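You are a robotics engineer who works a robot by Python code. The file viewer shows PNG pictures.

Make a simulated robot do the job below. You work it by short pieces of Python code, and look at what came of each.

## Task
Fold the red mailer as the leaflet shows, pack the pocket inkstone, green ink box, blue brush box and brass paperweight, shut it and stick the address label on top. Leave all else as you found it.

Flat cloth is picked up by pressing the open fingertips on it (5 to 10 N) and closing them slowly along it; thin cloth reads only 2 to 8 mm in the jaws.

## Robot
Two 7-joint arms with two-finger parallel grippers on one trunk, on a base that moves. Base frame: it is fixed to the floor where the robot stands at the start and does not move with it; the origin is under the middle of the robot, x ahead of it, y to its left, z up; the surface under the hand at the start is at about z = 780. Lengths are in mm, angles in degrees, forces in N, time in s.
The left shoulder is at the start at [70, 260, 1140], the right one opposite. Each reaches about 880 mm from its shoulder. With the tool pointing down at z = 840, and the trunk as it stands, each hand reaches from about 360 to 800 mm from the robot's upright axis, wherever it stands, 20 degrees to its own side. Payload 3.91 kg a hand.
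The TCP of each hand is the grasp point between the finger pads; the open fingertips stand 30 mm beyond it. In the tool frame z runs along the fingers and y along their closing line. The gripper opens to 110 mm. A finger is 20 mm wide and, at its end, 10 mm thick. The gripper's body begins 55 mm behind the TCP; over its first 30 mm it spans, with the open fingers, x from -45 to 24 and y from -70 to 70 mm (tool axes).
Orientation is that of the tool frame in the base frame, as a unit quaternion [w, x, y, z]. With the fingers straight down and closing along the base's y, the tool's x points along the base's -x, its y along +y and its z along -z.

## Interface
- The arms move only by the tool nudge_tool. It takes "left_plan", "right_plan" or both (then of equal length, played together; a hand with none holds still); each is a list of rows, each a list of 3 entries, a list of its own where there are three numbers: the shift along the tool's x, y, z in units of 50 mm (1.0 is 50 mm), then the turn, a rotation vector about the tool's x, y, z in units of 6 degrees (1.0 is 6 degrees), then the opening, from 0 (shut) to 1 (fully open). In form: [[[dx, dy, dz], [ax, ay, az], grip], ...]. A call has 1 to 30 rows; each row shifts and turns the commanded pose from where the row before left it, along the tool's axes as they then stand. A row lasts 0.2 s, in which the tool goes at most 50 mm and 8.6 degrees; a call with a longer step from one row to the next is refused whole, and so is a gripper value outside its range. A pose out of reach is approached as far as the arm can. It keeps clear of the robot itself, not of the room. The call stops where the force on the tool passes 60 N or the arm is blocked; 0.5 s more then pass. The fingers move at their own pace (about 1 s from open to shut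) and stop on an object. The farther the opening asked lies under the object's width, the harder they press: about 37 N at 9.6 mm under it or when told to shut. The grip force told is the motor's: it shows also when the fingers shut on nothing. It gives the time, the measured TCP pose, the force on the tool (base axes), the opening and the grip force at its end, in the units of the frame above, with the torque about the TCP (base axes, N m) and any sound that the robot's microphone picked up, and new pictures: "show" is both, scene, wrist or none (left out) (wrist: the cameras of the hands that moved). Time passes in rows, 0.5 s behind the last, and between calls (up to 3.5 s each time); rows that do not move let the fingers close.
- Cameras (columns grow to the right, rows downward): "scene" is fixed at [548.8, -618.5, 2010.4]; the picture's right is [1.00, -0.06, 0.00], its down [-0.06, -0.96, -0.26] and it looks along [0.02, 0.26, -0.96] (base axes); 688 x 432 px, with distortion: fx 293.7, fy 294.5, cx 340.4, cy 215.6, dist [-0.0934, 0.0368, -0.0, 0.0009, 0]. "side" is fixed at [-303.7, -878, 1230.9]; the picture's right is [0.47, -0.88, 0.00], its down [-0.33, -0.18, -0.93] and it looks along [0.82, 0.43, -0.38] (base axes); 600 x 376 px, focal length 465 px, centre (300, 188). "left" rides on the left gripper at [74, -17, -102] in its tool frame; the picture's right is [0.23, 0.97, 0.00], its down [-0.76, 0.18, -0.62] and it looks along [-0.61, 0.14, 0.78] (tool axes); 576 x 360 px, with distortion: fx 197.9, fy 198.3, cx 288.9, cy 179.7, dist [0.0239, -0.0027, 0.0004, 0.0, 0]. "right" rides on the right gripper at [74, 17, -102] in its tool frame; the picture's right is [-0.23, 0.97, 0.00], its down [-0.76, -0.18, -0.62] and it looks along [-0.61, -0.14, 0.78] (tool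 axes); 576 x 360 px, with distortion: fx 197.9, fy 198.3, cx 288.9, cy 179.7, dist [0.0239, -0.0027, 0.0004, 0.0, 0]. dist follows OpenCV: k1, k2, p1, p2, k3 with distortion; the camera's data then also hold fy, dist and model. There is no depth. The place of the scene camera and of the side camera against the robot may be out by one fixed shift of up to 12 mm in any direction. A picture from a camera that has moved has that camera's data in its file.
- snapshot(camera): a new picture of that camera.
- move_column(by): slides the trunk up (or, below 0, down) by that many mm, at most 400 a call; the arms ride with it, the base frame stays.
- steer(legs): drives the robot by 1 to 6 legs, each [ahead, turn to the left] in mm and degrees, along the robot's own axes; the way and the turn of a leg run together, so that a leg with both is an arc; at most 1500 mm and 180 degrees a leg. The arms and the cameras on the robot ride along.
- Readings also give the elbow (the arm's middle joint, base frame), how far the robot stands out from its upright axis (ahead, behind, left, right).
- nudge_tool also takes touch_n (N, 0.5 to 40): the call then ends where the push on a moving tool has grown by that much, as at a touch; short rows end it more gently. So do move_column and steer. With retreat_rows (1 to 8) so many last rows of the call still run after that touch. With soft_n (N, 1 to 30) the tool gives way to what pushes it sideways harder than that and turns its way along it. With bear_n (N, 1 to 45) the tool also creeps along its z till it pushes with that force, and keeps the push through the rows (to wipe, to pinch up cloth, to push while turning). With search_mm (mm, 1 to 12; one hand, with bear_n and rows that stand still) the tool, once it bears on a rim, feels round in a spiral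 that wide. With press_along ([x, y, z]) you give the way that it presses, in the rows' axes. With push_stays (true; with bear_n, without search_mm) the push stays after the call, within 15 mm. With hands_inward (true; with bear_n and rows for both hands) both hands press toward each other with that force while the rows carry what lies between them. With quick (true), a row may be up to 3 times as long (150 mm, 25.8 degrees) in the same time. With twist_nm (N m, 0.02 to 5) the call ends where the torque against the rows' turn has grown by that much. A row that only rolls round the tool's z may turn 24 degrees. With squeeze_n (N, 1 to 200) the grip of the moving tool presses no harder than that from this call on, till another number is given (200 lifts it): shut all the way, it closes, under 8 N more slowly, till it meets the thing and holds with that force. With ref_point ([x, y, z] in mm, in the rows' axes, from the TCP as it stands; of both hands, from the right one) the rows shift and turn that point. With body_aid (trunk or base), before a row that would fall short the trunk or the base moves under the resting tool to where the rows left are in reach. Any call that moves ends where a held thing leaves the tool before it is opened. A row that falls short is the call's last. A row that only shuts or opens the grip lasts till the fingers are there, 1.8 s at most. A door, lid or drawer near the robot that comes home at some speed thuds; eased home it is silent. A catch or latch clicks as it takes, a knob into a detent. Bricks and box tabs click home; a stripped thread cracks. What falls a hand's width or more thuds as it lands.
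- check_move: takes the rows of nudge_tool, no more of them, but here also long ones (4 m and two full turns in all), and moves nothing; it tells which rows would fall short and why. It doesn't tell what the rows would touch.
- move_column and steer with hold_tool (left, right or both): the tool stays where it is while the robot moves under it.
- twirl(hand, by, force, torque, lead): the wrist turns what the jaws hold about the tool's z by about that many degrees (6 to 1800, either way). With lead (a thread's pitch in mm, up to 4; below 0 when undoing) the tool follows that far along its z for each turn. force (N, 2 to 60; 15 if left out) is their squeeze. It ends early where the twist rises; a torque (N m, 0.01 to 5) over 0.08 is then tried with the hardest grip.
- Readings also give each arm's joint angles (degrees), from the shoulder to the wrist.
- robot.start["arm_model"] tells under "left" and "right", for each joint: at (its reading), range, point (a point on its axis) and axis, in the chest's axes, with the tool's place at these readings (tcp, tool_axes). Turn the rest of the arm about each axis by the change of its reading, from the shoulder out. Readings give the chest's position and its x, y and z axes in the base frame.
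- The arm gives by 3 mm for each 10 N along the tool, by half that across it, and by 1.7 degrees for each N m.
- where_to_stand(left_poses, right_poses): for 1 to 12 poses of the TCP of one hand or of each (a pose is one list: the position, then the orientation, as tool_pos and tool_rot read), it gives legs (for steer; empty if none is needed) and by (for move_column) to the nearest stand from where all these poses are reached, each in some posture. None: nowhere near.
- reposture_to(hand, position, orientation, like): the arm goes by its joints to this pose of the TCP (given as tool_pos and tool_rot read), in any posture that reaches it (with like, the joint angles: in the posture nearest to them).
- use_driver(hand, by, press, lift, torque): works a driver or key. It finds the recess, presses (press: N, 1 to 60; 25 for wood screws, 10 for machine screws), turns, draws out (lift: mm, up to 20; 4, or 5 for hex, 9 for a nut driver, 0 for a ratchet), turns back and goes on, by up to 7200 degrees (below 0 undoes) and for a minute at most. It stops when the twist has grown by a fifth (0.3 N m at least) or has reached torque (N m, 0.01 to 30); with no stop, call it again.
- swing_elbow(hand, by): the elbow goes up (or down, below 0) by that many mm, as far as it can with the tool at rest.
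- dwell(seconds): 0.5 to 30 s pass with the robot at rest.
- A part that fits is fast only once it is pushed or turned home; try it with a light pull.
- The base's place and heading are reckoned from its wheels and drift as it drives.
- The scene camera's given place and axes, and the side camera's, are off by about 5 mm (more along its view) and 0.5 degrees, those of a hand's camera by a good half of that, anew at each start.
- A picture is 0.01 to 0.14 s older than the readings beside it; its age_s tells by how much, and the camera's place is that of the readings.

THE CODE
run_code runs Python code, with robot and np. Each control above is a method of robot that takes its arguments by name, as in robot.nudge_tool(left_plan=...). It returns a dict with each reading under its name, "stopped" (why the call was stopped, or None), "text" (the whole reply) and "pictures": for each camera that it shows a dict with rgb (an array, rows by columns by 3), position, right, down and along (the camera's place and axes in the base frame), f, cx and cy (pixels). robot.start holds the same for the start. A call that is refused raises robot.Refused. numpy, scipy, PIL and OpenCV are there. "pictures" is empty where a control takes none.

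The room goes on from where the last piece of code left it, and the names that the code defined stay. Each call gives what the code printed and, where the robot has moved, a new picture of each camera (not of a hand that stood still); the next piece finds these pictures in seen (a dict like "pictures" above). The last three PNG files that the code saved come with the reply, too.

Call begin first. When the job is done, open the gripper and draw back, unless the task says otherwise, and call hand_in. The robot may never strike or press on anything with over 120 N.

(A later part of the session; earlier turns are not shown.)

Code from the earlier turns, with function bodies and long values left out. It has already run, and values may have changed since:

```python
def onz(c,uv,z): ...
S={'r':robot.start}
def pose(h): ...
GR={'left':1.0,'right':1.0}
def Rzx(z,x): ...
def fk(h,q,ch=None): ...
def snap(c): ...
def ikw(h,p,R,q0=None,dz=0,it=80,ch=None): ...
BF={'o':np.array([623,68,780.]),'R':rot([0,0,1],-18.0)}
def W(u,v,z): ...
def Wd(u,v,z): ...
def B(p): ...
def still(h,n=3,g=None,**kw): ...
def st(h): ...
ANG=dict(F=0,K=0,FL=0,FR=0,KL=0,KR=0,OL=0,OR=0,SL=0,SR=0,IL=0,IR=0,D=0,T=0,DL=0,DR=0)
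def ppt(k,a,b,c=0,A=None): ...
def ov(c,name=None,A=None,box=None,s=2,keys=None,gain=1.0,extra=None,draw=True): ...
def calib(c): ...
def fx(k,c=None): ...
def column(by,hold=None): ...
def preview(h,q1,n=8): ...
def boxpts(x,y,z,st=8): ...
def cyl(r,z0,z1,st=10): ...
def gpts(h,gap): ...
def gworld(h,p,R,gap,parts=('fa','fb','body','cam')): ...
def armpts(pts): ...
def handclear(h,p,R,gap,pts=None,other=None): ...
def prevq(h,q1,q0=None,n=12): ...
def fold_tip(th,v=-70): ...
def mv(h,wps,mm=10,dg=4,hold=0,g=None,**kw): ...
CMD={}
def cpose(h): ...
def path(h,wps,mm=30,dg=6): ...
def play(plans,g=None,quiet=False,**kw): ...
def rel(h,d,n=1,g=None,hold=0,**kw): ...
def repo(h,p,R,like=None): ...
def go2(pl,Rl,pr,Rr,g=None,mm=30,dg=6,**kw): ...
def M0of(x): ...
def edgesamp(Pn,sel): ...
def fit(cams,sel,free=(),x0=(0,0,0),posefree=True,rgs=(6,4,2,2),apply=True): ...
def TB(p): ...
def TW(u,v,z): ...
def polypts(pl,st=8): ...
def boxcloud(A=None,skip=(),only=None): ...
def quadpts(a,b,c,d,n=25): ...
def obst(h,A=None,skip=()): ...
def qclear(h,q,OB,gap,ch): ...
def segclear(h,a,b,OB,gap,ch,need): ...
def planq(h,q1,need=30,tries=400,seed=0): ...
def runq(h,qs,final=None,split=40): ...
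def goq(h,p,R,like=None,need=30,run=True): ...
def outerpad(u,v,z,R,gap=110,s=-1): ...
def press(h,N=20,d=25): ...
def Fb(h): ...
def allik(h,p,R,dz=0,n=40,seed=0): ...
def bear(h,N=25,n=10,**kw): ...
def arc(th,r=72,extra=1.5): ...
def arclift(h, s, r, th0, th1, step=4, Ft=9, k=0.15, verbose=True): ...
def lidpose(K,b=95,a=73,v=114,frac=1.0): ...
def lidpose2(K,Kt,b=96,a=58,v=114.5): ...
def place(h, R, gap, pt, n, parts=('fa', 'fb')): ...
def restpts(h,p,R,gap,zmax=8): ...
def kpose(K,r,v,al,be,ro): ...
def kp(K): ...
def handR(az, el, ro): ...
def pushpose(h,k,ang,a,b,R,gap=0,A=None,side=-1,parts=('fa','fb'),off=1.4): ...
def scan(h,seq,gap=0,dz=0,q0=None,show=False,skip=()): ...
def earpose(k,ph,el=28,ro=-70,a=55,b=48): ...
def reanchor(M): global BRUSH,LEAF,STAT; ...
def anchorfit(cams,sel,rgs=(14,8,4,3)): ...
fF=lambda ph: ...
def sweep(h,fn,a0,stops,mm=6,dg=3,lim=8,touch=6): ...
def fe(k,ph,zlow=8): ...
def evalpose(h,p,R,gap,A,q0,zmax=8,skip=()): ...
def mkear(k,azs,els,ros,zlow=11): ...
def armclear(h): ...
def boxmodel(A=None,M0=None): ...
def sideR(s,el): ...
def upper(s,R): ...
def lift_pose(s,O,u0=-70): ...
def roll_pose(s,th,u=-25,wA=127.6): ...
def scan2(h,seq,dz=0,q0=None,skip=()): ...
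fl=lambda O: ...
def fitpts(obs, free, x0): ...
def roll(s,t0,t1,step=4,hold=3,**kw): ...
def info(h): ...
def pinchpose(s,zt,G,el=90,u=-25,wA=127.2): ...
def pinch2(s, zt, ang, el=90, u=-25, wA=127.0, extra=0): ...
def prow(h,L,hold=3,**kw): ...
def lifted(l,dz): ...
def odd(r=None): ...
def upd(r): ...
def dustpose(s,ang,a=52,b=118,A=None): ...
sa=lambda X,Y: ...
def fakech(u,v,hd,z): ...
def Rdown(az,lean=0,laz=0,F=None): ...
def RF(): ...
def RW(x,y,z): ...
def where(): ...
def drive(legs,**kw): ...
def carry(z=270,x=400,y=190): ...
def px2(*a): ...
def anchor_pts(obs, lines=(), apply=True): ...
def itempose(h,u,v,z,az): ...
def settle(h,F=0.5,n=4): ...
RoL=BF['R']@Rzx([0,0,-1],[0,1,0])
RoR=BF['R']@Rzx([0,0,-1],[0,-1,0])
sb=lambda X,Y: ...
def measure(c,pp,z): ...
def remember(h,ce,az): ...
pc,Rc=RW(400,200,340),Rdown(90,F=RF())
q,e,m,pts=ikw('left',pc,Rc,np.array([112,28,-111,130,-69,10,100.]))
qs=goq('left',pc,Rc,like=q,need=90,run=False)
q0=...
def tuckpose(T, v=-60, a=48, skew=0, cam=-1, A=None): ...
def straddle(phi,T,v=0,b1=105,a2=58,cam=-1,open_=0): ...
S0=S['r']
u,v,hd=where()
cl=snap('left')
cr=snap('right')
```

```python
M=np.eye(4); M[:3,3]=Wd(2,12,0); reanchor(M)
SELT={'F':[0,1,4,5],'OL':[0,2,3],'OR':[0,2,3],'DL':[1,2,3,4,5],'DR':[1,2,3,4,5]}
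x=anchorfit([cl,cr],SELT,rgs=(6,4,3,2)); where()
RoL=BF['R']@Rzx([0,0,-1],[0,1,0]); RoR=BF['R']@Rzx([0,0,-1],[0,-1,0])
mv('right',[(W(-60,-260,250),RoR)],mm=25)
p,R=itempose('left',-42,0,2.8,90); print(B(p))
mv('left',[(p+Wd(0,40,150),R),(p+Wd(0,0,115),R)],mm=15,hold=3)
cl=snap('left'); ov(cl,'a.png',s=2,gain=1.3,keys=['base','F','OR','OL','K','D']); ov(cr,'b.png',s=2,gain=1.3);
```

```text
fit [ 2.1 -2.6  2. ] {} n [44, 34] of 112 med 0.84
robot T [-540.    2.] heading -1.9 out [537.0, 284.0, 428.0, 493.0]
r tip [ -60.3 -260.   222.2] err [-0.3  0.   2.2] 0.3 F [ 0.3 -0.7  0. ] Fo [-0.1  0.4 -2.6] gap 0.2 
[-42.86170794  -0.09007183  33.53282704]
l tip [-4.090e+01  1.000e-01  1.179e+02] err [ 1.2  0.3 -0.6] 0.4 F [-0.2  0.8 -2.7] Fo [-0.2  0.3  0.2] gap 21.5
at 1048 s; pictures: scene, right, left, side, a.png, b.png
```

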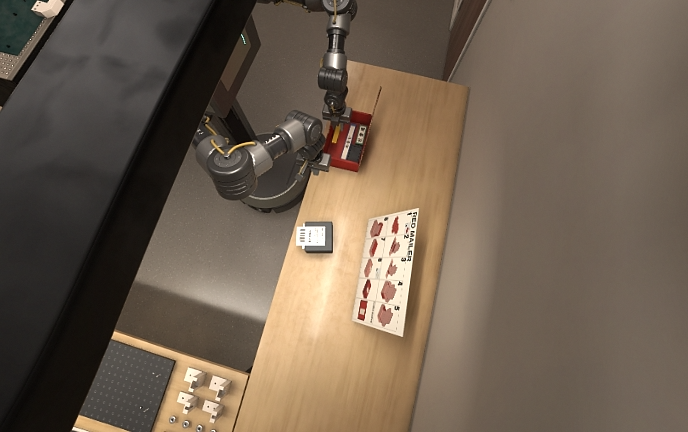

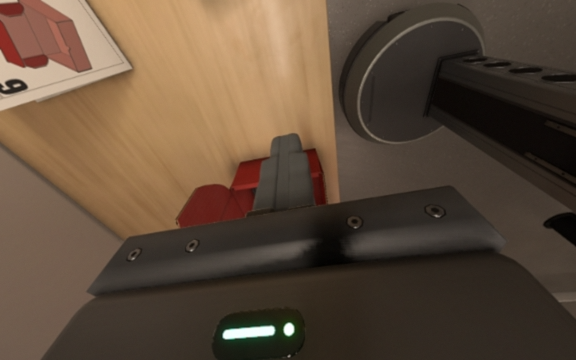

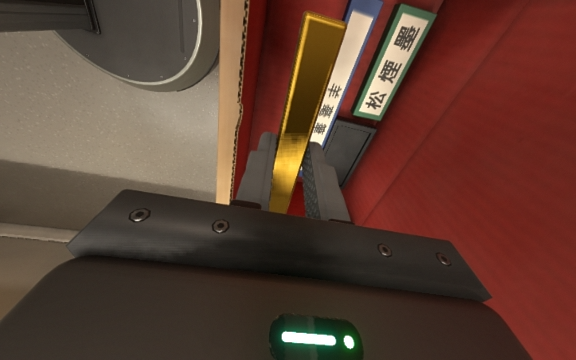

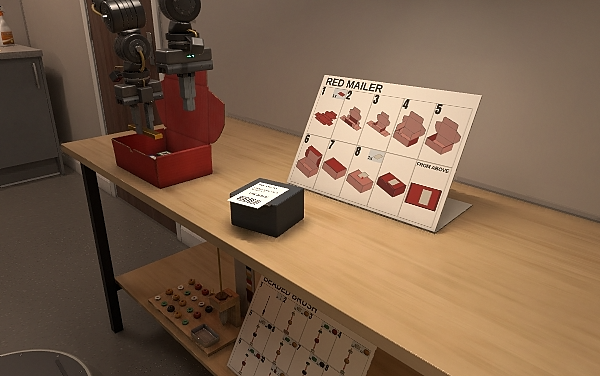

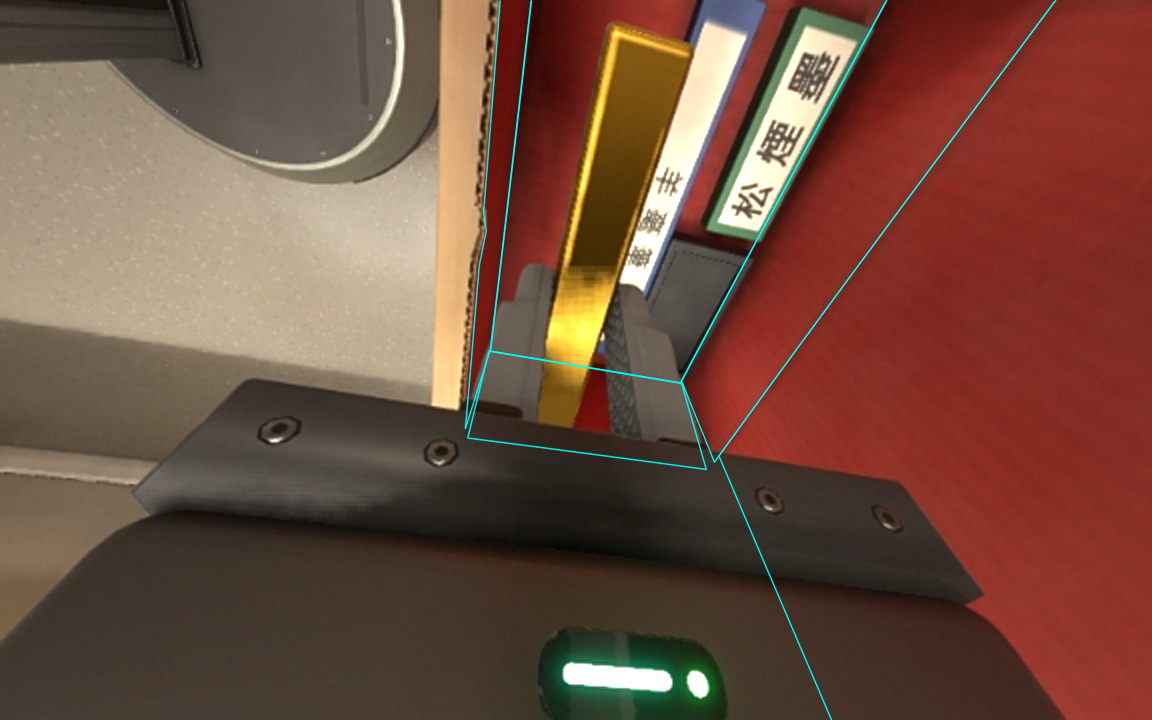

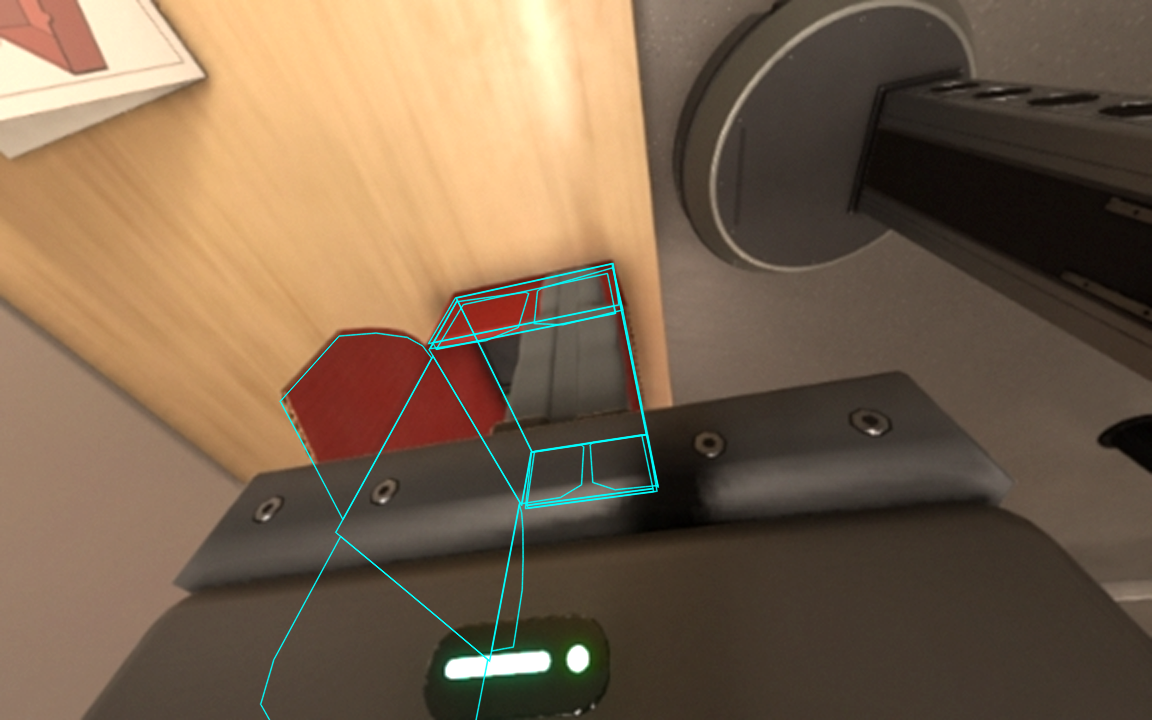

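```python
print('brush front edge',np.round(B(onz(cl,px2(698,5,603,347),802)),1))
p,R=itempose('left',-41,0,2.8,90)
mv('left',[(p+Wd(0,0,22),R)],mm=10,hold=2,touch_n=5)
if not S['r']['stopped']:
    mv('left',[(p+Wd(0,0,-3),R)],mm=2,hold=2,touch_n=3.5)
    settle('left',F=0.3)
    info('left')
cl=snap('left'); ov(cl,'a.png',s=2,gain=1.3,draw=False);
```

```text
brush front edge [[ -9.1  96.   22. ]
 [  0.3 -88.2  22. ]]
l tip [-41.4  -1.2  24.2] err [-0.3 -1.  -1.3] 0.4 F [-0.6  0.  -3.1] Fo [ 0.2 -0.6  0.8] gap 21.5 
STOP stopped in row 12 (left hand): the force on the tool changed by as much as was asked; the commanded pose now l
l tip [-42.2  -0.3   5.9] err [-1.1 -0.1  5.4] 0.4 F [ 0.2  0.3 -3.1] Fo [ 0.3 -0.  -0.2] gap 21.5 
  fz -2.37 36.1
  fz 0.38 36.0
l tip [-43.    1.6   6. ] F [-0.   1.   1.9] Fo [-0.5 -0.4 -0.2] gap 21.5 grip 37.4
at 1057 s; pictures: scene, left, side, a.png
```

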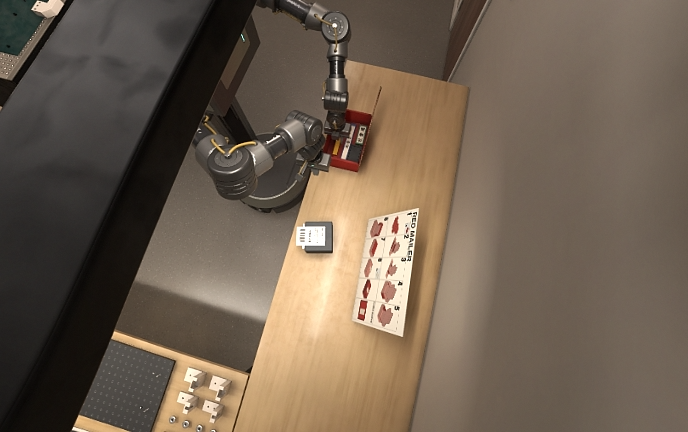

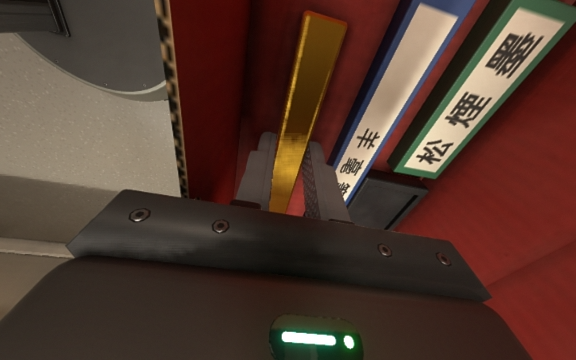

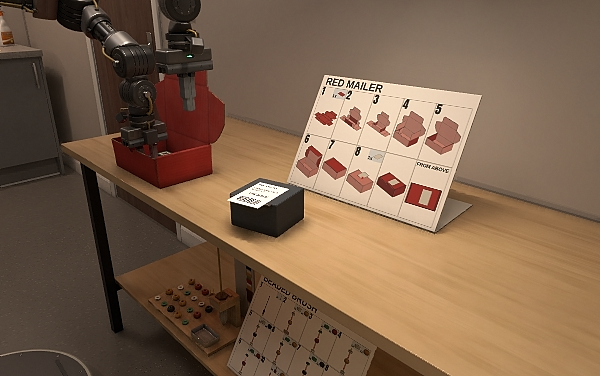

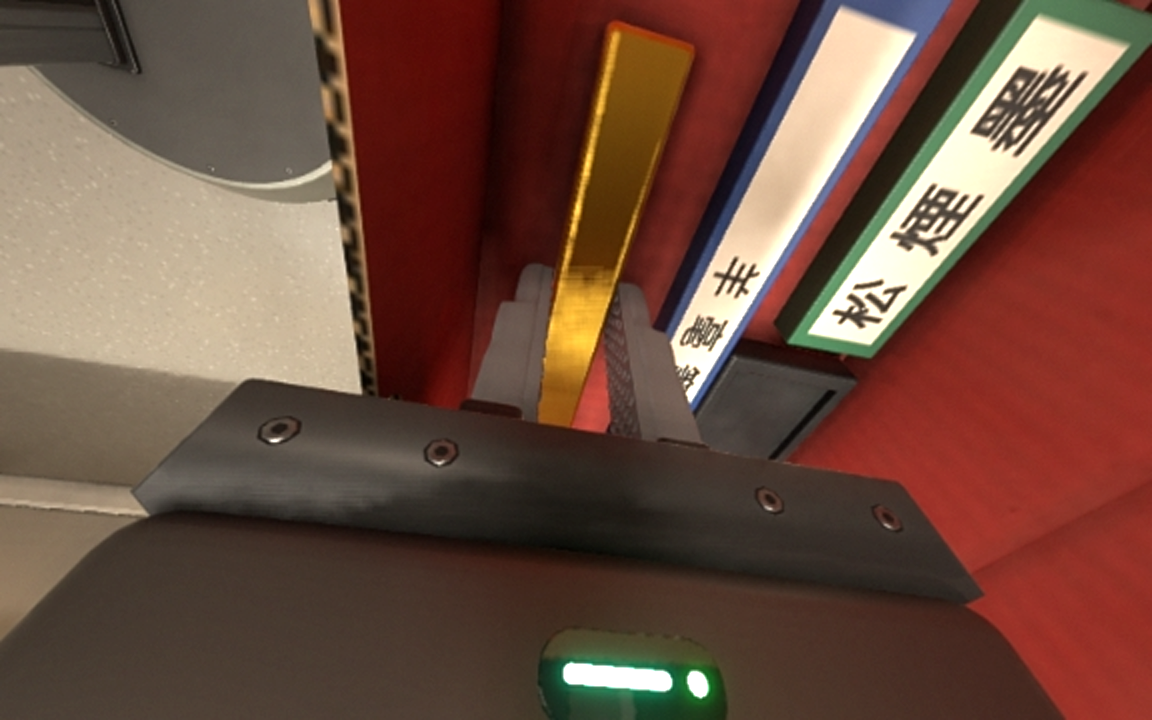

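```python
print('moment',np.round(BF['R'].T@np.array(S['r']['left_moment']),2))
def raw(h,d,n=1,hold=0,**kw):
    R=pose(h)[1]; row=[list(map(float,R.T@Wd(*d)/50/n)),[0,0,0],float(GR[h])]
    r=upd(robot.nudge_tool(**{h+'_plan':[row]*n+[[[0,0,0],[0,0,0],float(GR[h])]]*hold},**kw)); CMD.pop(h,None); return r
raw('left',(10,0,0),n=4,hold=2); info('left')
still('left',6,g=27/110); info('left')
raw('left',(0,0,30),n=4,hold=2); info('left')
mv('left',[(W(-35,10,120),RoL),(W(-30,60,200),RoL)],mm=15,hold=3,g=0.6)
cl=snap('left'); ov(cl,'a.png',s=2,gain=1.3,keys=['base','F','OR','OL','K','D','DL']); ov(fx('scene'),'b.png',box=(290,70,400,190),s=7,draw=False);
```

```text
moment [0.01 0.04 0.11]
l tip [-32.9   0.5   6. ] F [-1.6  1.6  2.3] Fo [-0.7 -0.1  0.2] gap 21.5 grip 37.5  
l tip [-34.1  -0.9   5.5] F [0.  0.  0.7] Fo [ 0.4 -0.2  0.5] gap 26.9 grip 0.1  
l tip [-33.    1.   34.2] F [ 0.4 -1.1 -0.1] Fo [ 0.1 -0.6  0.1] gap 26.9 grip 0.0  
l tip [-27.7  61.2 173.2] err [2.4 1.2 3.2] 0.3 F [-0.9  0.  -0.4] Fo [ 0.9  0.8 -1. ] gap 65.8
at 1065 s; pictures: scene, left, side, a.png, b.png
```

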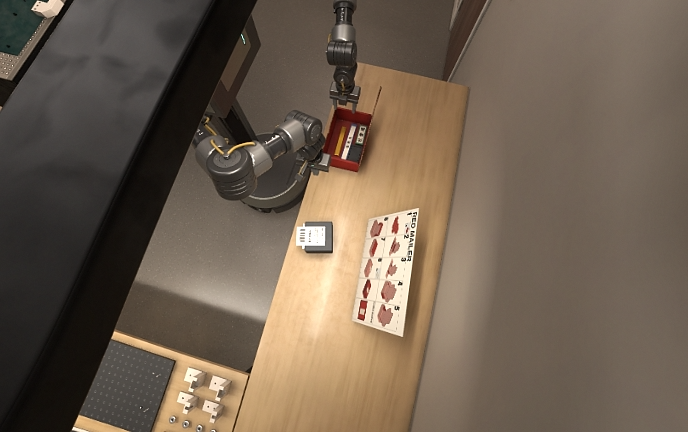

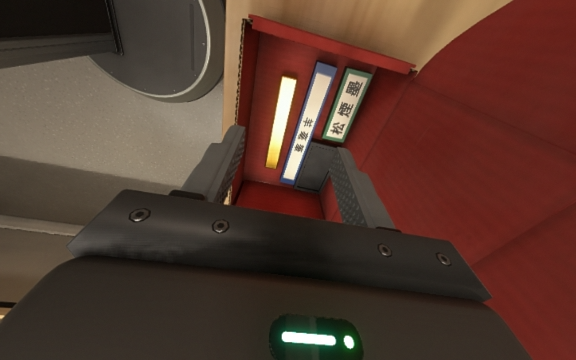

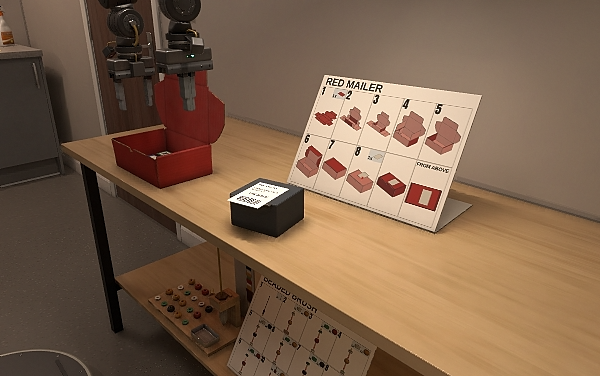

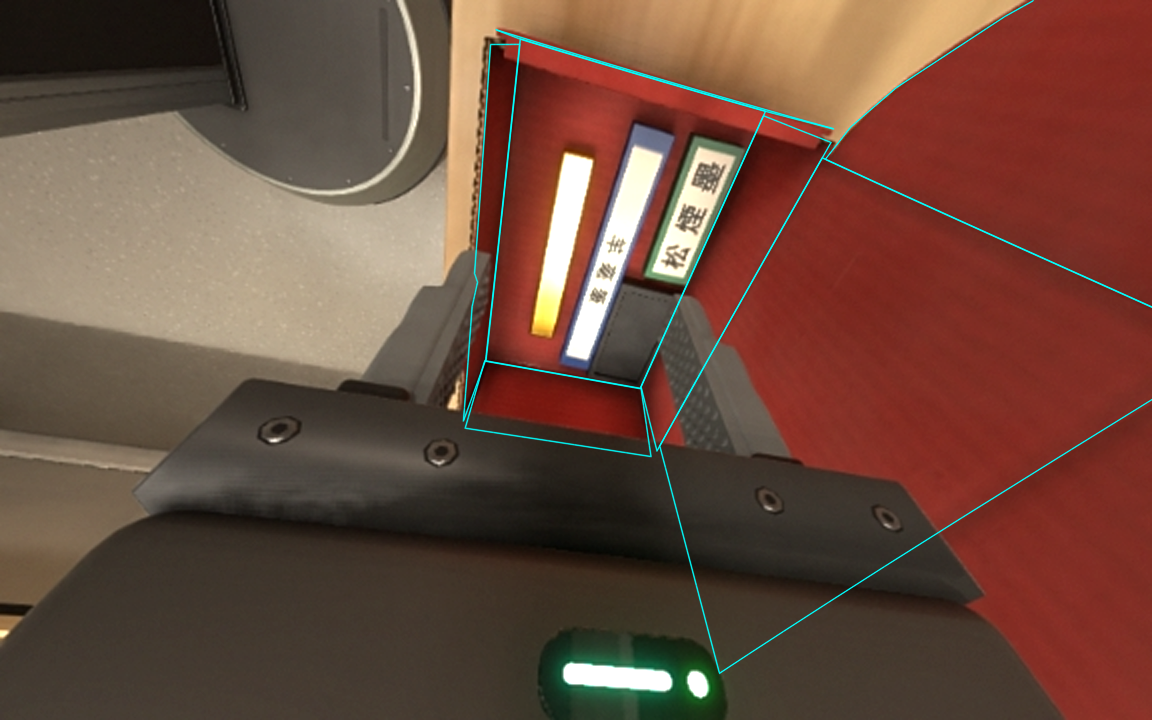

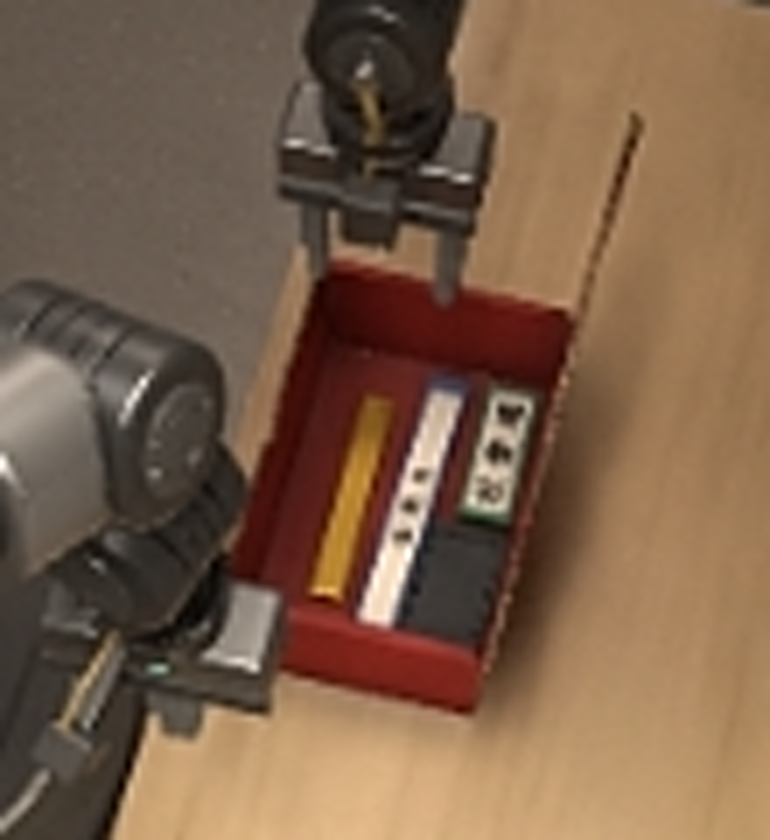

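```python
CMD.clear()
def dustpose2(s,ang,skew=0,cam=1,a=54,b=112,A=None):
    k='DL' if s>0 else 'DR'
    M=boxmodel({**(A or {}),k:ang})[k][0]; ex=M[:3,0]; dn=M[:3,1]*s
    p=M[:3,:3]@[a,-s*b,0]+M[:3,3]; c_,s_=np.cos(np.radians(skew)),np.sin(np.radians(skew))
    return p,Rzx(dn*c_-ex*s_,(ex*c_+dn*s_)*cam)
for h,s,k in (('left',1,'DL'),('right',-1,'DR')):
    for skew,cam in [(0,1),(30,-1),(45,-1),(60,-1),(30,1)]:
        seq=[(dustpose2(s,a,skew,cam),{k:a}) for a in range(-5,104,12)]
        for q0,m,_ in allik(h,*seq[0][0],n=14)[:2]:
            o=scan(h,seq,gap=5,q0=q0,skip=(k,)); print(h,skew,cam,o)
```

```text
left 0 1 {'err': 1, 'marg': 0, 'clear': 5, 'zmin': 246, 'other': 264, 'q0': [101, 10, -126, 66, -64, 26, 55]}
left 30 -1 {'err': 0, 'marg': 19, 'clear': 23, 'zmin': 219, 'other': 234, 'q0': [94, 27, -114, 70, -49, 34, -129]}
left 45 -1 {'err': 0, 'marg': 13, 'clear': 38, 'zmin': 201, 'other': 213, 'q0': [88, 32, -109, 68, -40, 42, -131]}
left 60 -1 {'err': 0, 'marg': 12, 'clear': 40, 'zmin': 182, 'other': 237, 'q0': [80, 35, -103, 64, -31, 52, -130]}
left 30 1 {'err': 77, 'marg': 0, 'clear': 37, 'zmin': 227, 'other': 237, 'q0': [93, 27, -112, 69, -51, 33, 49]}
left 30 1 {'err': 390, 'marg': 0, 'clear': 37, 'zmin': 227, 'other': 247, 'q0': [99, -7, 140, 59, 78, 16, 132]}
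right 0 1 {'err': 0, 'marg': 5, 'clear': 5, 'zmin': 246, 'other': 66, 'q0': [99, 4, -127, 56, -65, 30, 47]}
right 30 -1 {'err': 0, 'marg': 20, 'clear': 23, 'zmin': 219, 'other': 43, 'q0': [94, 19, -119, 60, -48, 42, -134]}
right 45 -1 {'err': 0, 'marg': 15, 'clear': 38, 'zmin': 201, 'other': 34, 'q0': [89, 24, -115, 57, -38, 51, -133]}
right 60 -1 {'err': 0, 'marg': 17, 'clear': 40, 'zmin': 182, 'other': 42, 'q0': [83, 26, -111, 53, -27, 62, -130]}
right 30 1 {'err': 44, 'marg': 0, 'clear': 37, 'zmin': 227, 'other': 45, 'q0': [93, 19, -116, 58, -52, 41, 43]}
right 30 1 {'err': 394, 'marg': 0, 'clear': 37, 'zmin': 227, 'other': 45, 'q0': [95, -5, 142, 41, 82, 21, 140]}
at 1065 s; pictures: none, as the robot has not moved
```

```python
SK=36
def dp(s,a): return dustpose2(s,a,SK,-1)
mv('left',[(W(-40,200,270),RoL)],mm=25,g=0.35)
for h,s,k,q0 in (('left',1,'DL',[92,29,-112,70,-46,37,-130.]),('right',-1,'DR',[92,21,-117,59,-44,46,-134.])):
    p,R=dp(s,ANG[k]); still(h,3,g=0.35)
    goq(h,p-R[:,2]*85,R,like=np.array(q0),need=40)
cl=snap('left'); cr=snap('right')
ov(cl,'a.png',s=2,gain=1.3,keys=['base','D','DL','T']); ov(cr,'b.png',s=2,gain=1.3,keys=['base','D','DR','T']);
```

```text
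l tip [-42.9 199.2 235.8] err [-2.8 -0.8 -4.2] 0.3 F [-0.6 -0.7  0.3] Fo [-0.2 -0.3  0.1] gap 38.9 
goal q [ 101.   31. -119.   66.  -48.   48. -134.] err 0.0 margin 28
via [ 107.   29. -118.   73.  -64.   40.  -66.] clear 103 37 38
left repo None [ 78.1 229.1 284.2] [107.2, 29.1, -119.5, 73.5, -62.0, 40.6, -65.3]
left repo None [107.1 219.9 264.2] [101.5, 31.5, -120.3, 67.0, -46.1, 48.8, -132.3]
goal q [ 100.   28. -117.   65.  -48.   47. -130.] err 0.0 margin 30
via [ 104.   35. -116.   84.  -47.   27.  -47.] clear 137 36 38
right repo None [  67.2 -230.8  264.8] [103.0, 35.5, -114.6, 83.6, -47.7, 26.8, -47.3]
right repo None [  93.6 -219.9  263.8] [101.0, 28.0, -119.8, 66.0, -44.4, 47.2, -128.4]
at 1079 s; pictures: scene, right, left, side, a.png, b.png
```

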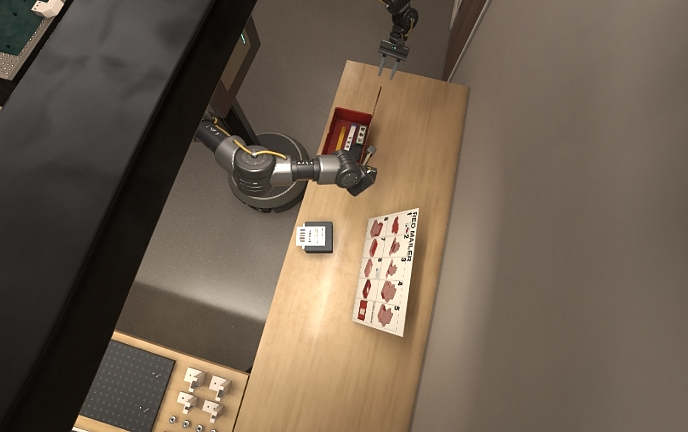

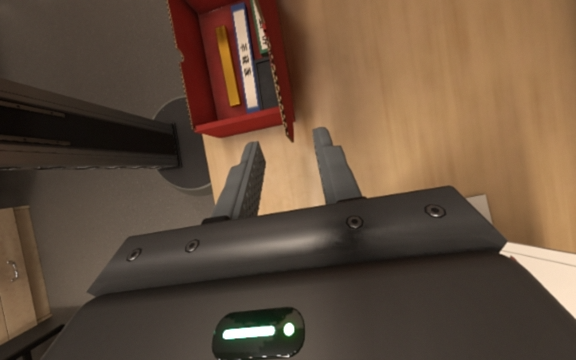

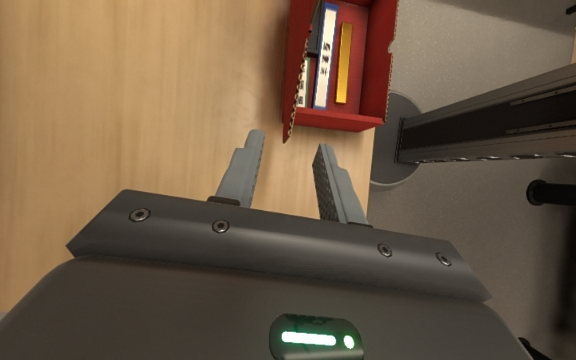

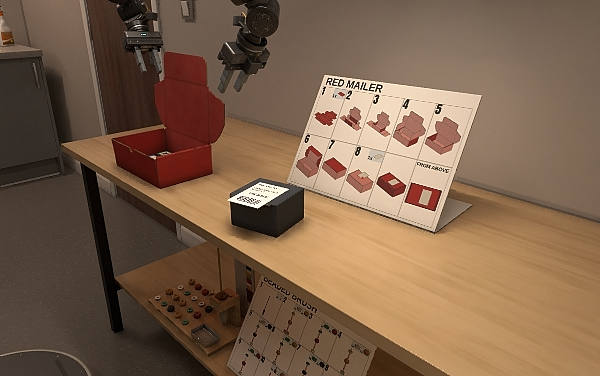

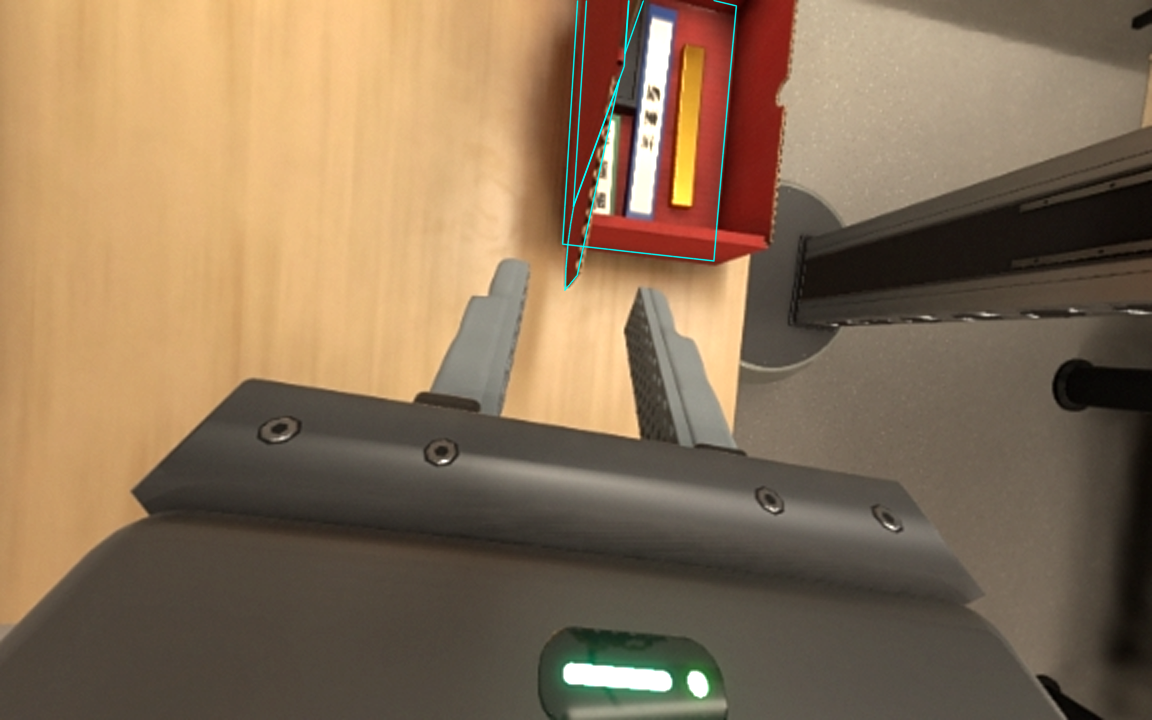

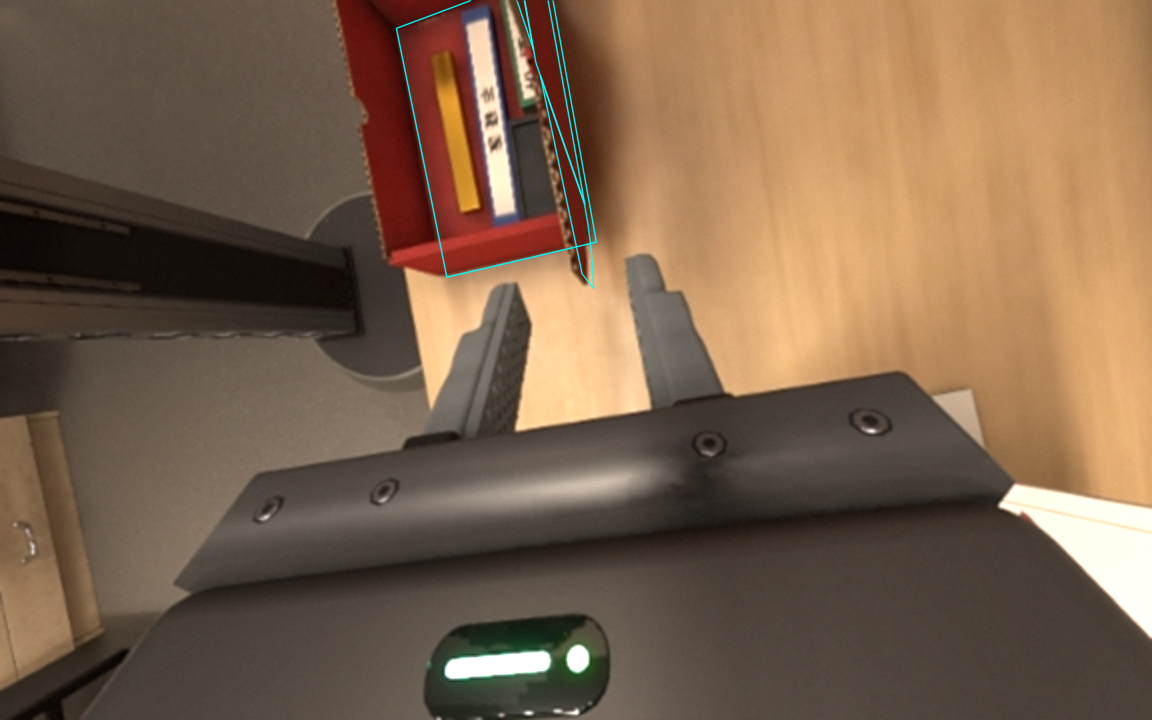

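```python
def folddust(s,a0,a1=98):
    h='left' if s>0 else 'right'
    p,R=dp(s,a0); mv(h,[(p,R)],mm=12,hold=2,touch_n=6)
    if S['r']['stopped']: return False
    still(h,6,g=0,squeeze_n=20); info(h)
    a=a0
    for an in np.linspace(a0,a1,6)[1:]:
        ps=[dp(s,x) for x in np.linspace(a,an,6)[1:]]
        play({h:ps+[ps[-1]]*2},quiet=True); info(h); a=an
        if np.linalg.norm(Fb(h))>12 or S['r']['stopped']: print('halt',a); return False
    return True
ok=folddust(1,ANG['DL'])
cl=snap('left'); ov(cl,'a.png',A={'DL':98},s=2,gain=1.3,keys=['base','D','DL','T','F','OL']); ov(fx('scene'),'b.png',A={'DL':98},box=(290,50,400,190),s=6,keys=['base','D','DL','T']);
```

```text
l tip [ 92.7 150.5 169.9] err [-0.7 -1.6 -0.8] 0.1 F [ 0.1 -0.4 -0.5] Fo [ 0.4 -0.4  0.2] gap 38.9 
l tip [ 93.  150.6 170. ] F [1.6 0.4 1.6] Fo [0.8 0.2 0.5] gap 2.7 grip 19.2  
l tip [ 81.3 149.6 170.9] F [-2.4  0.1  4.1] Fo [0.1 0.3 0.5] gap 2.7 grip 19.4  
l tip [ 67.3 144.9 171.1] F [-0.8  0.3  1.1] Fo [ 0.4  0.8 -0.6] gap 2.7 grip 19.6  
l tip [ 56.5 136.4 171.4] F [-2.2  0.4  2.2] Fo [-0.7 -0.1  0. ] gap 2.7 grip 18.7  
l tip [ 53.4 124.9 171.1] F [-0.   0.8  0.8] Fo [ 0.2 -0.8  0. ] gap 2.7 grip 18.9  
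l tip [ 52.1 110.  172.2] F [-0.4  0.5  1.3] Fo [ 0.7 -0.1  0.2] gap 2.7 grip 20.0
at 1093 s; pictures: scene, left, side, a.png, b.png
```

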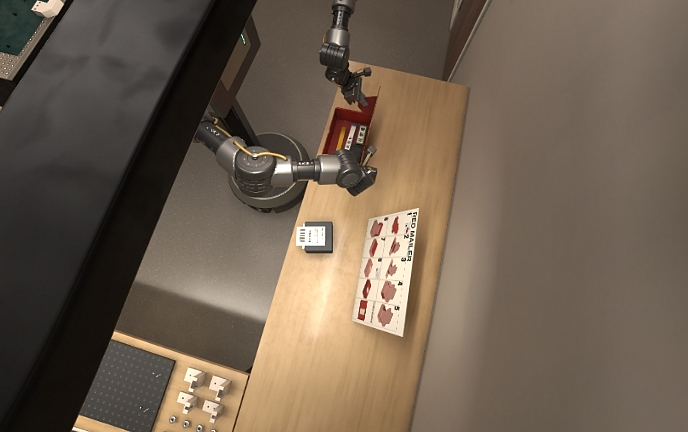

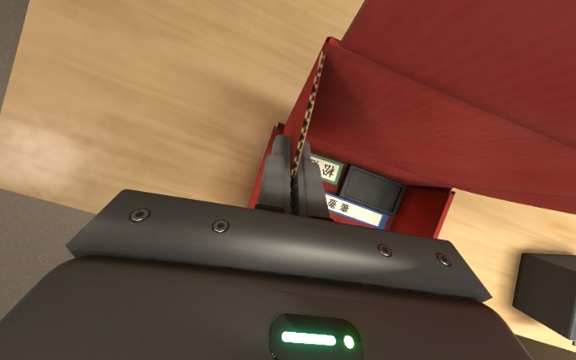

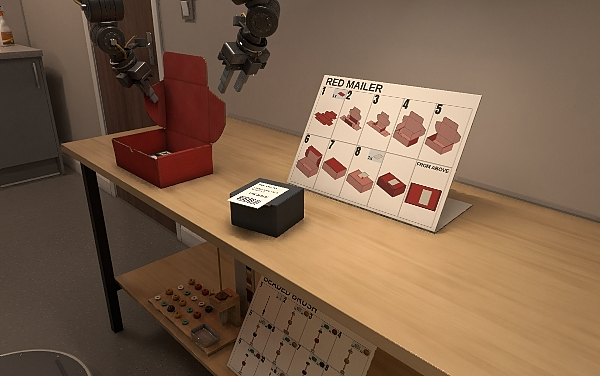

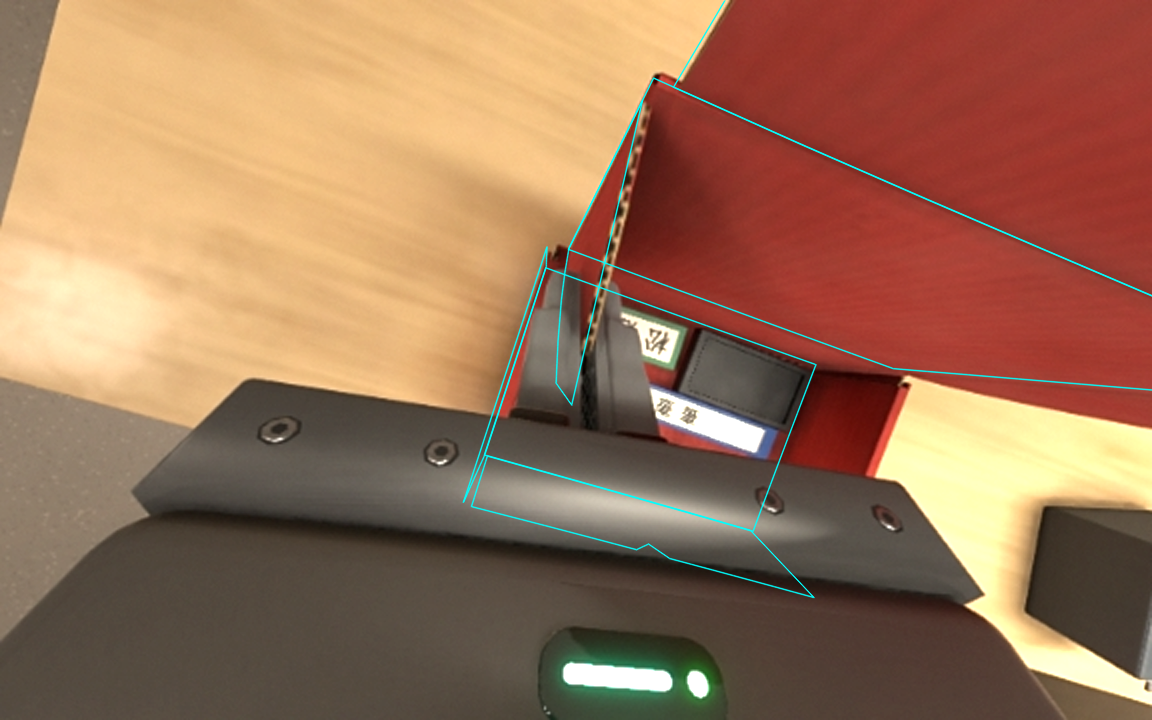

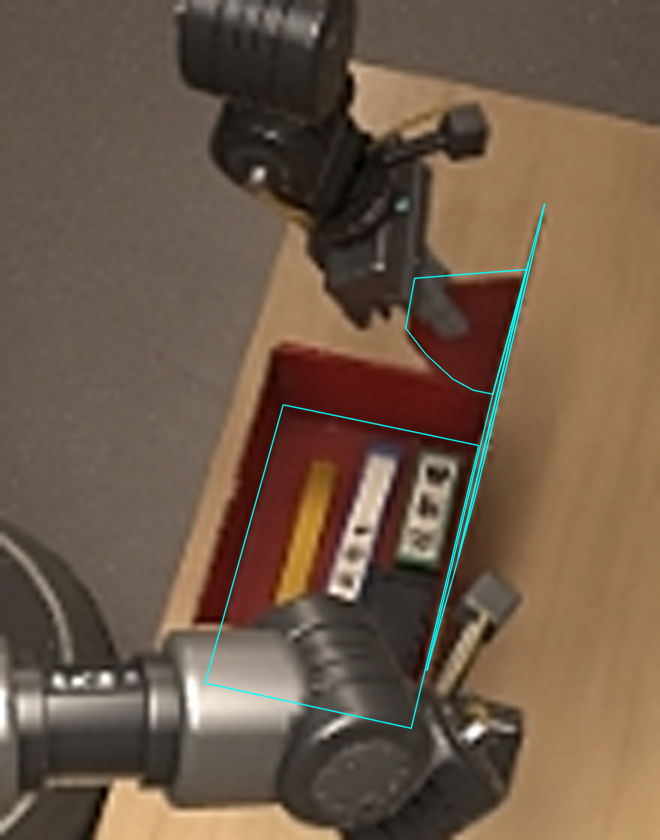

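```python
def reldust(s,a1=98,ar=77):
    h='left' if s>0 else 'right'
    ps=[dp(s,x) for x in np.linspace(a1,ar,6)[1:]]
    play({h:ps+[ps[-1]]*2},quiet=True); info(h)
    still(h,6,g=0.35,squeeze_n=200)
    p,R=cpose(h); mv(h,[(p-R[:,2]*80,R)],mm=15,hold=2)
reldust(1); ANG['DL']=74
cl=snap('left')
mv('left',[(W(-30,230,290),None)],mm=20,hold=1)
cr=snap('right'); ov(cr,'c.png',s=2,gain=1.3,keys=['base','D','DR','T'])
ov(cl,'a.png',s=2,gain=1.3,keys=['base','D','DL','T','F','OL']);
```

```text
l tip [ 52.  121.6 172.1] F [1.  0.2 0.7] Fo [ 0.4 -1.   0.1] gap 2.7 grip 19.2  
l tip [  7.5 134.1 237.3] err [-4.  -0.7 -2.7] 0.3 F [-0.  -0.2 -0.7] Fo [-0.2  0.   0.3] gap 38.5 
l tip [-13.7 226.3 262.1] err [ 0.3  0.3 -2.8] 0.3 F [ 1.1 -0.2 -0.5] Fo [ 0.6 -0.1 -0.9] gap 38.5
at 1100 s; pictures: scene, left, side, c.png, a.png
```

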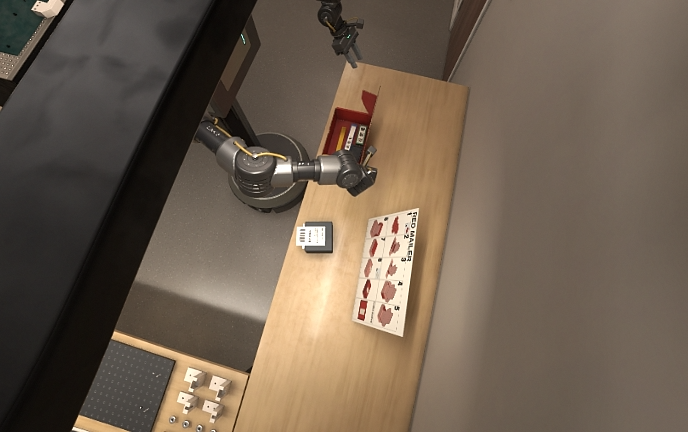

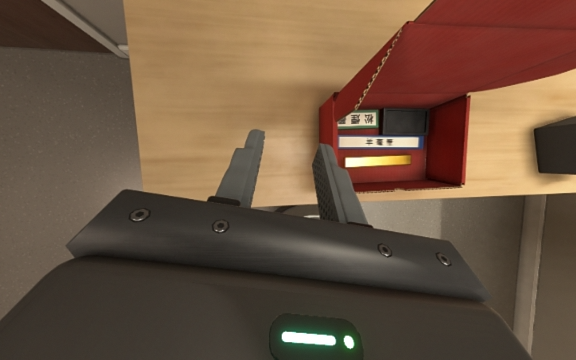

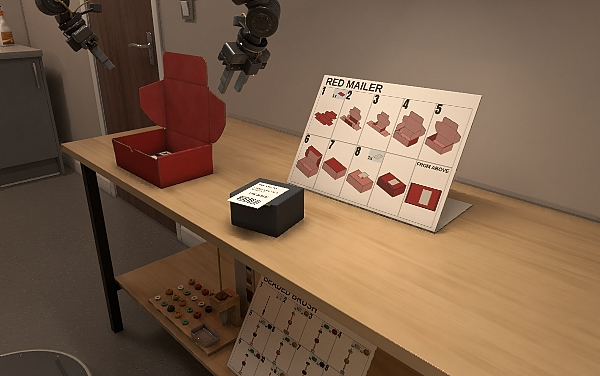

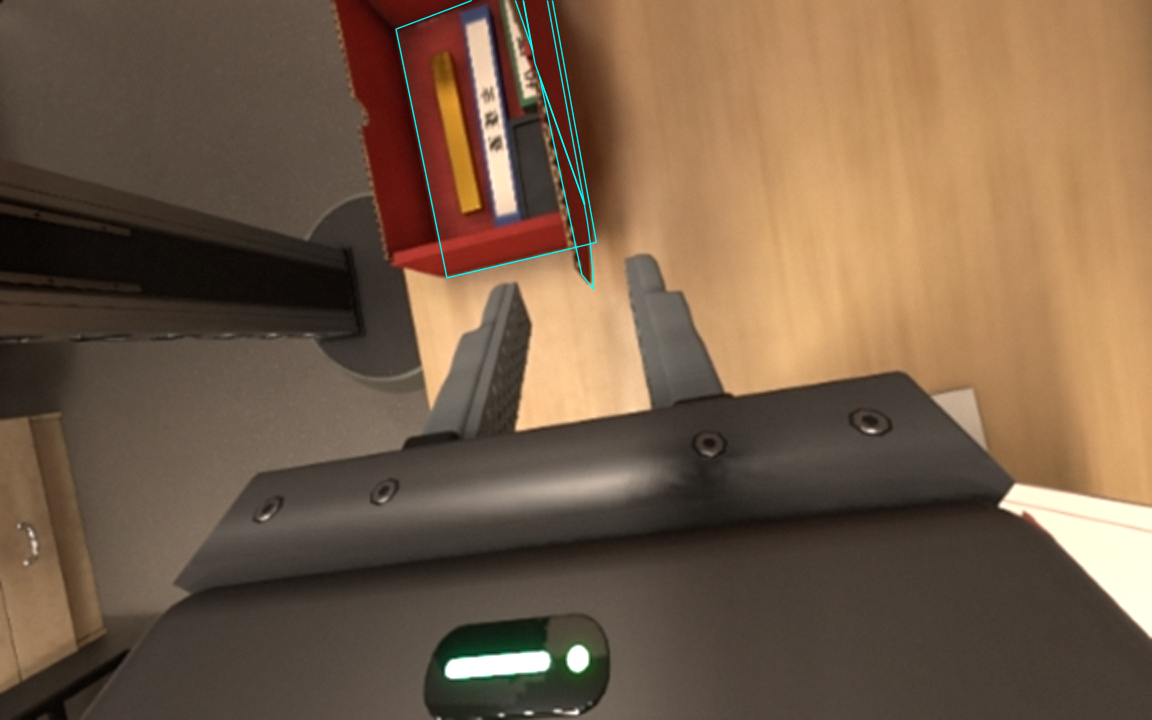

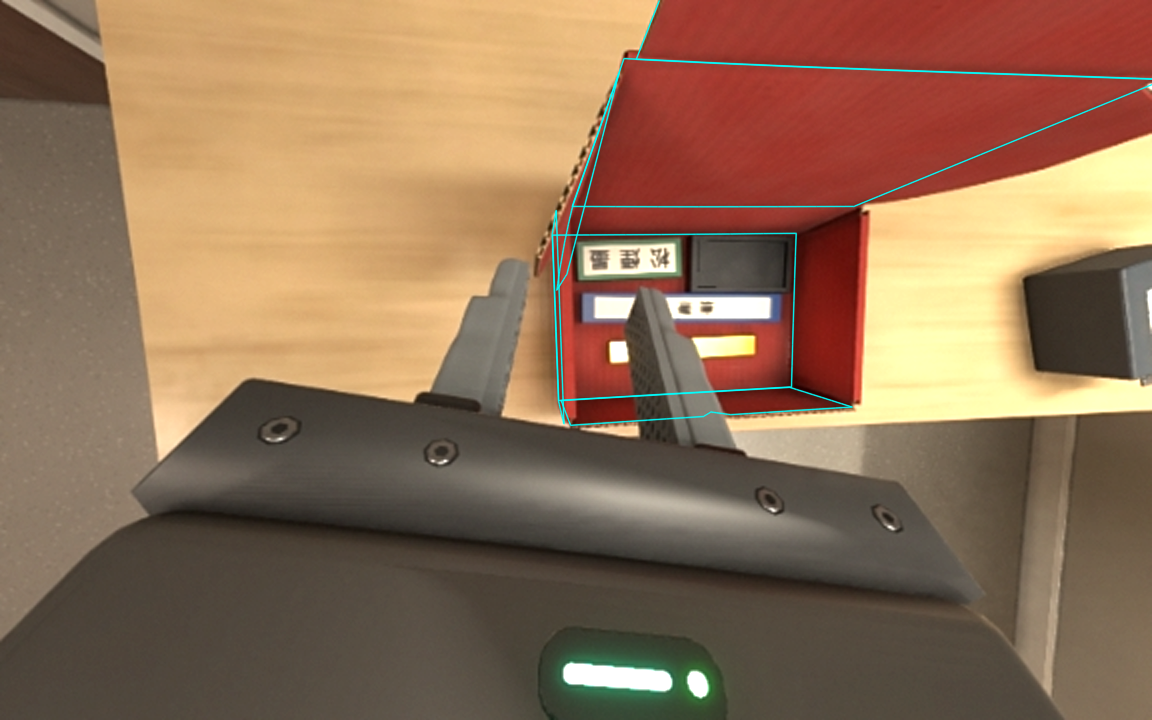

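```python
CMD.clear(); ANG['DL']=63
print(scan('right',[(dp(-1,a),{'DR':a}) for a in range(0,120,13)],gap=5,q0=np.array(S['r']['right_joint angles']),skip=('DR',)))
print(scan('left',[(dp(1,a),{'DL':a}) for a in range(63,120,13)],gap=5,q0=np.array(S['r']['left_joint angles']),skip=('DL',)))
ok=folddust(-1,0,115)
if ok:
    reldust(-1,115,82); ANG['DR']=80
cr=snap('right'); ov(cr,'c.png',s=2,gain=1.3,keys=['base','D','DR','DL','T','OR','F']);
```

```text
{'err': 0, 'marg': 14, 'clear': 30, 'zmin': 212, 'other': 154, 'q0': [100, 28, -117, 65, -48, 46, -130]}
{'err': 0, 'marg': 14, 'clear': 32, 'zmin': 219, 'other': 210, 'q0': [113, 41, -117, 135, -64, -28, -10]}
r tip [  88.7 -152.2  171.5] err [-0.3  0.   0.5] 0.3 F [-0.4  0.6 -0.3] Fo [-0.8 -0.1  0.6] gap 38.1 
r tip [  88.4 -152.3  171.3] F [-0.4 -0.1 -0.8] Fo [-0.   0.8  0.1] gap 2.5 grip 19.5  
r tip [  74.  -149.9  172.9] F [-0.5 -1.1 -3.6] Fo [-0.3 -0.5 -0.4] gap 2.5 grip 19.2  
r tip [  62.8 -142.7  174.6] F [ 0.7 -0.7 -2.5] Fo [-0.6 -0.5 -0.4] gap 2.5 grip 18.7  
r tip [  55.3 -128.9  173.9] F [ 0.9 -1.4 -3.2] Fo [-0.3 -0.5  0.7] gap 2.5 grip 20.0  
r tip [  50.9 -115.8  172.6] F [-0.1 -0.4 -2.8] Fo [ 0.7  1.1 -0.3] gap 2.5 grip 19.8  
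r tip [  54.  -102.1  172.8] F [-0.3 -1.   2.4] Fo [ 0.5  0.6 -0.7] gap 2.5 grip 19.4  
r tip [  49.7 -121.4  171.8] F [-0.8  0.6 -1.7] Fo [ 0.1  0.  -0.5] gap 2.5 grip 19.7  
r tip [   9.1 -127.7  242.6] err [-0.8 -0.4  2.6] 0.6 F [ 0.2 -0.  -0.5] Fo [ 0.3 -0.3 -0.5] gap 38.1
at 1122 s; pictures: scene, right, side, c.png
```

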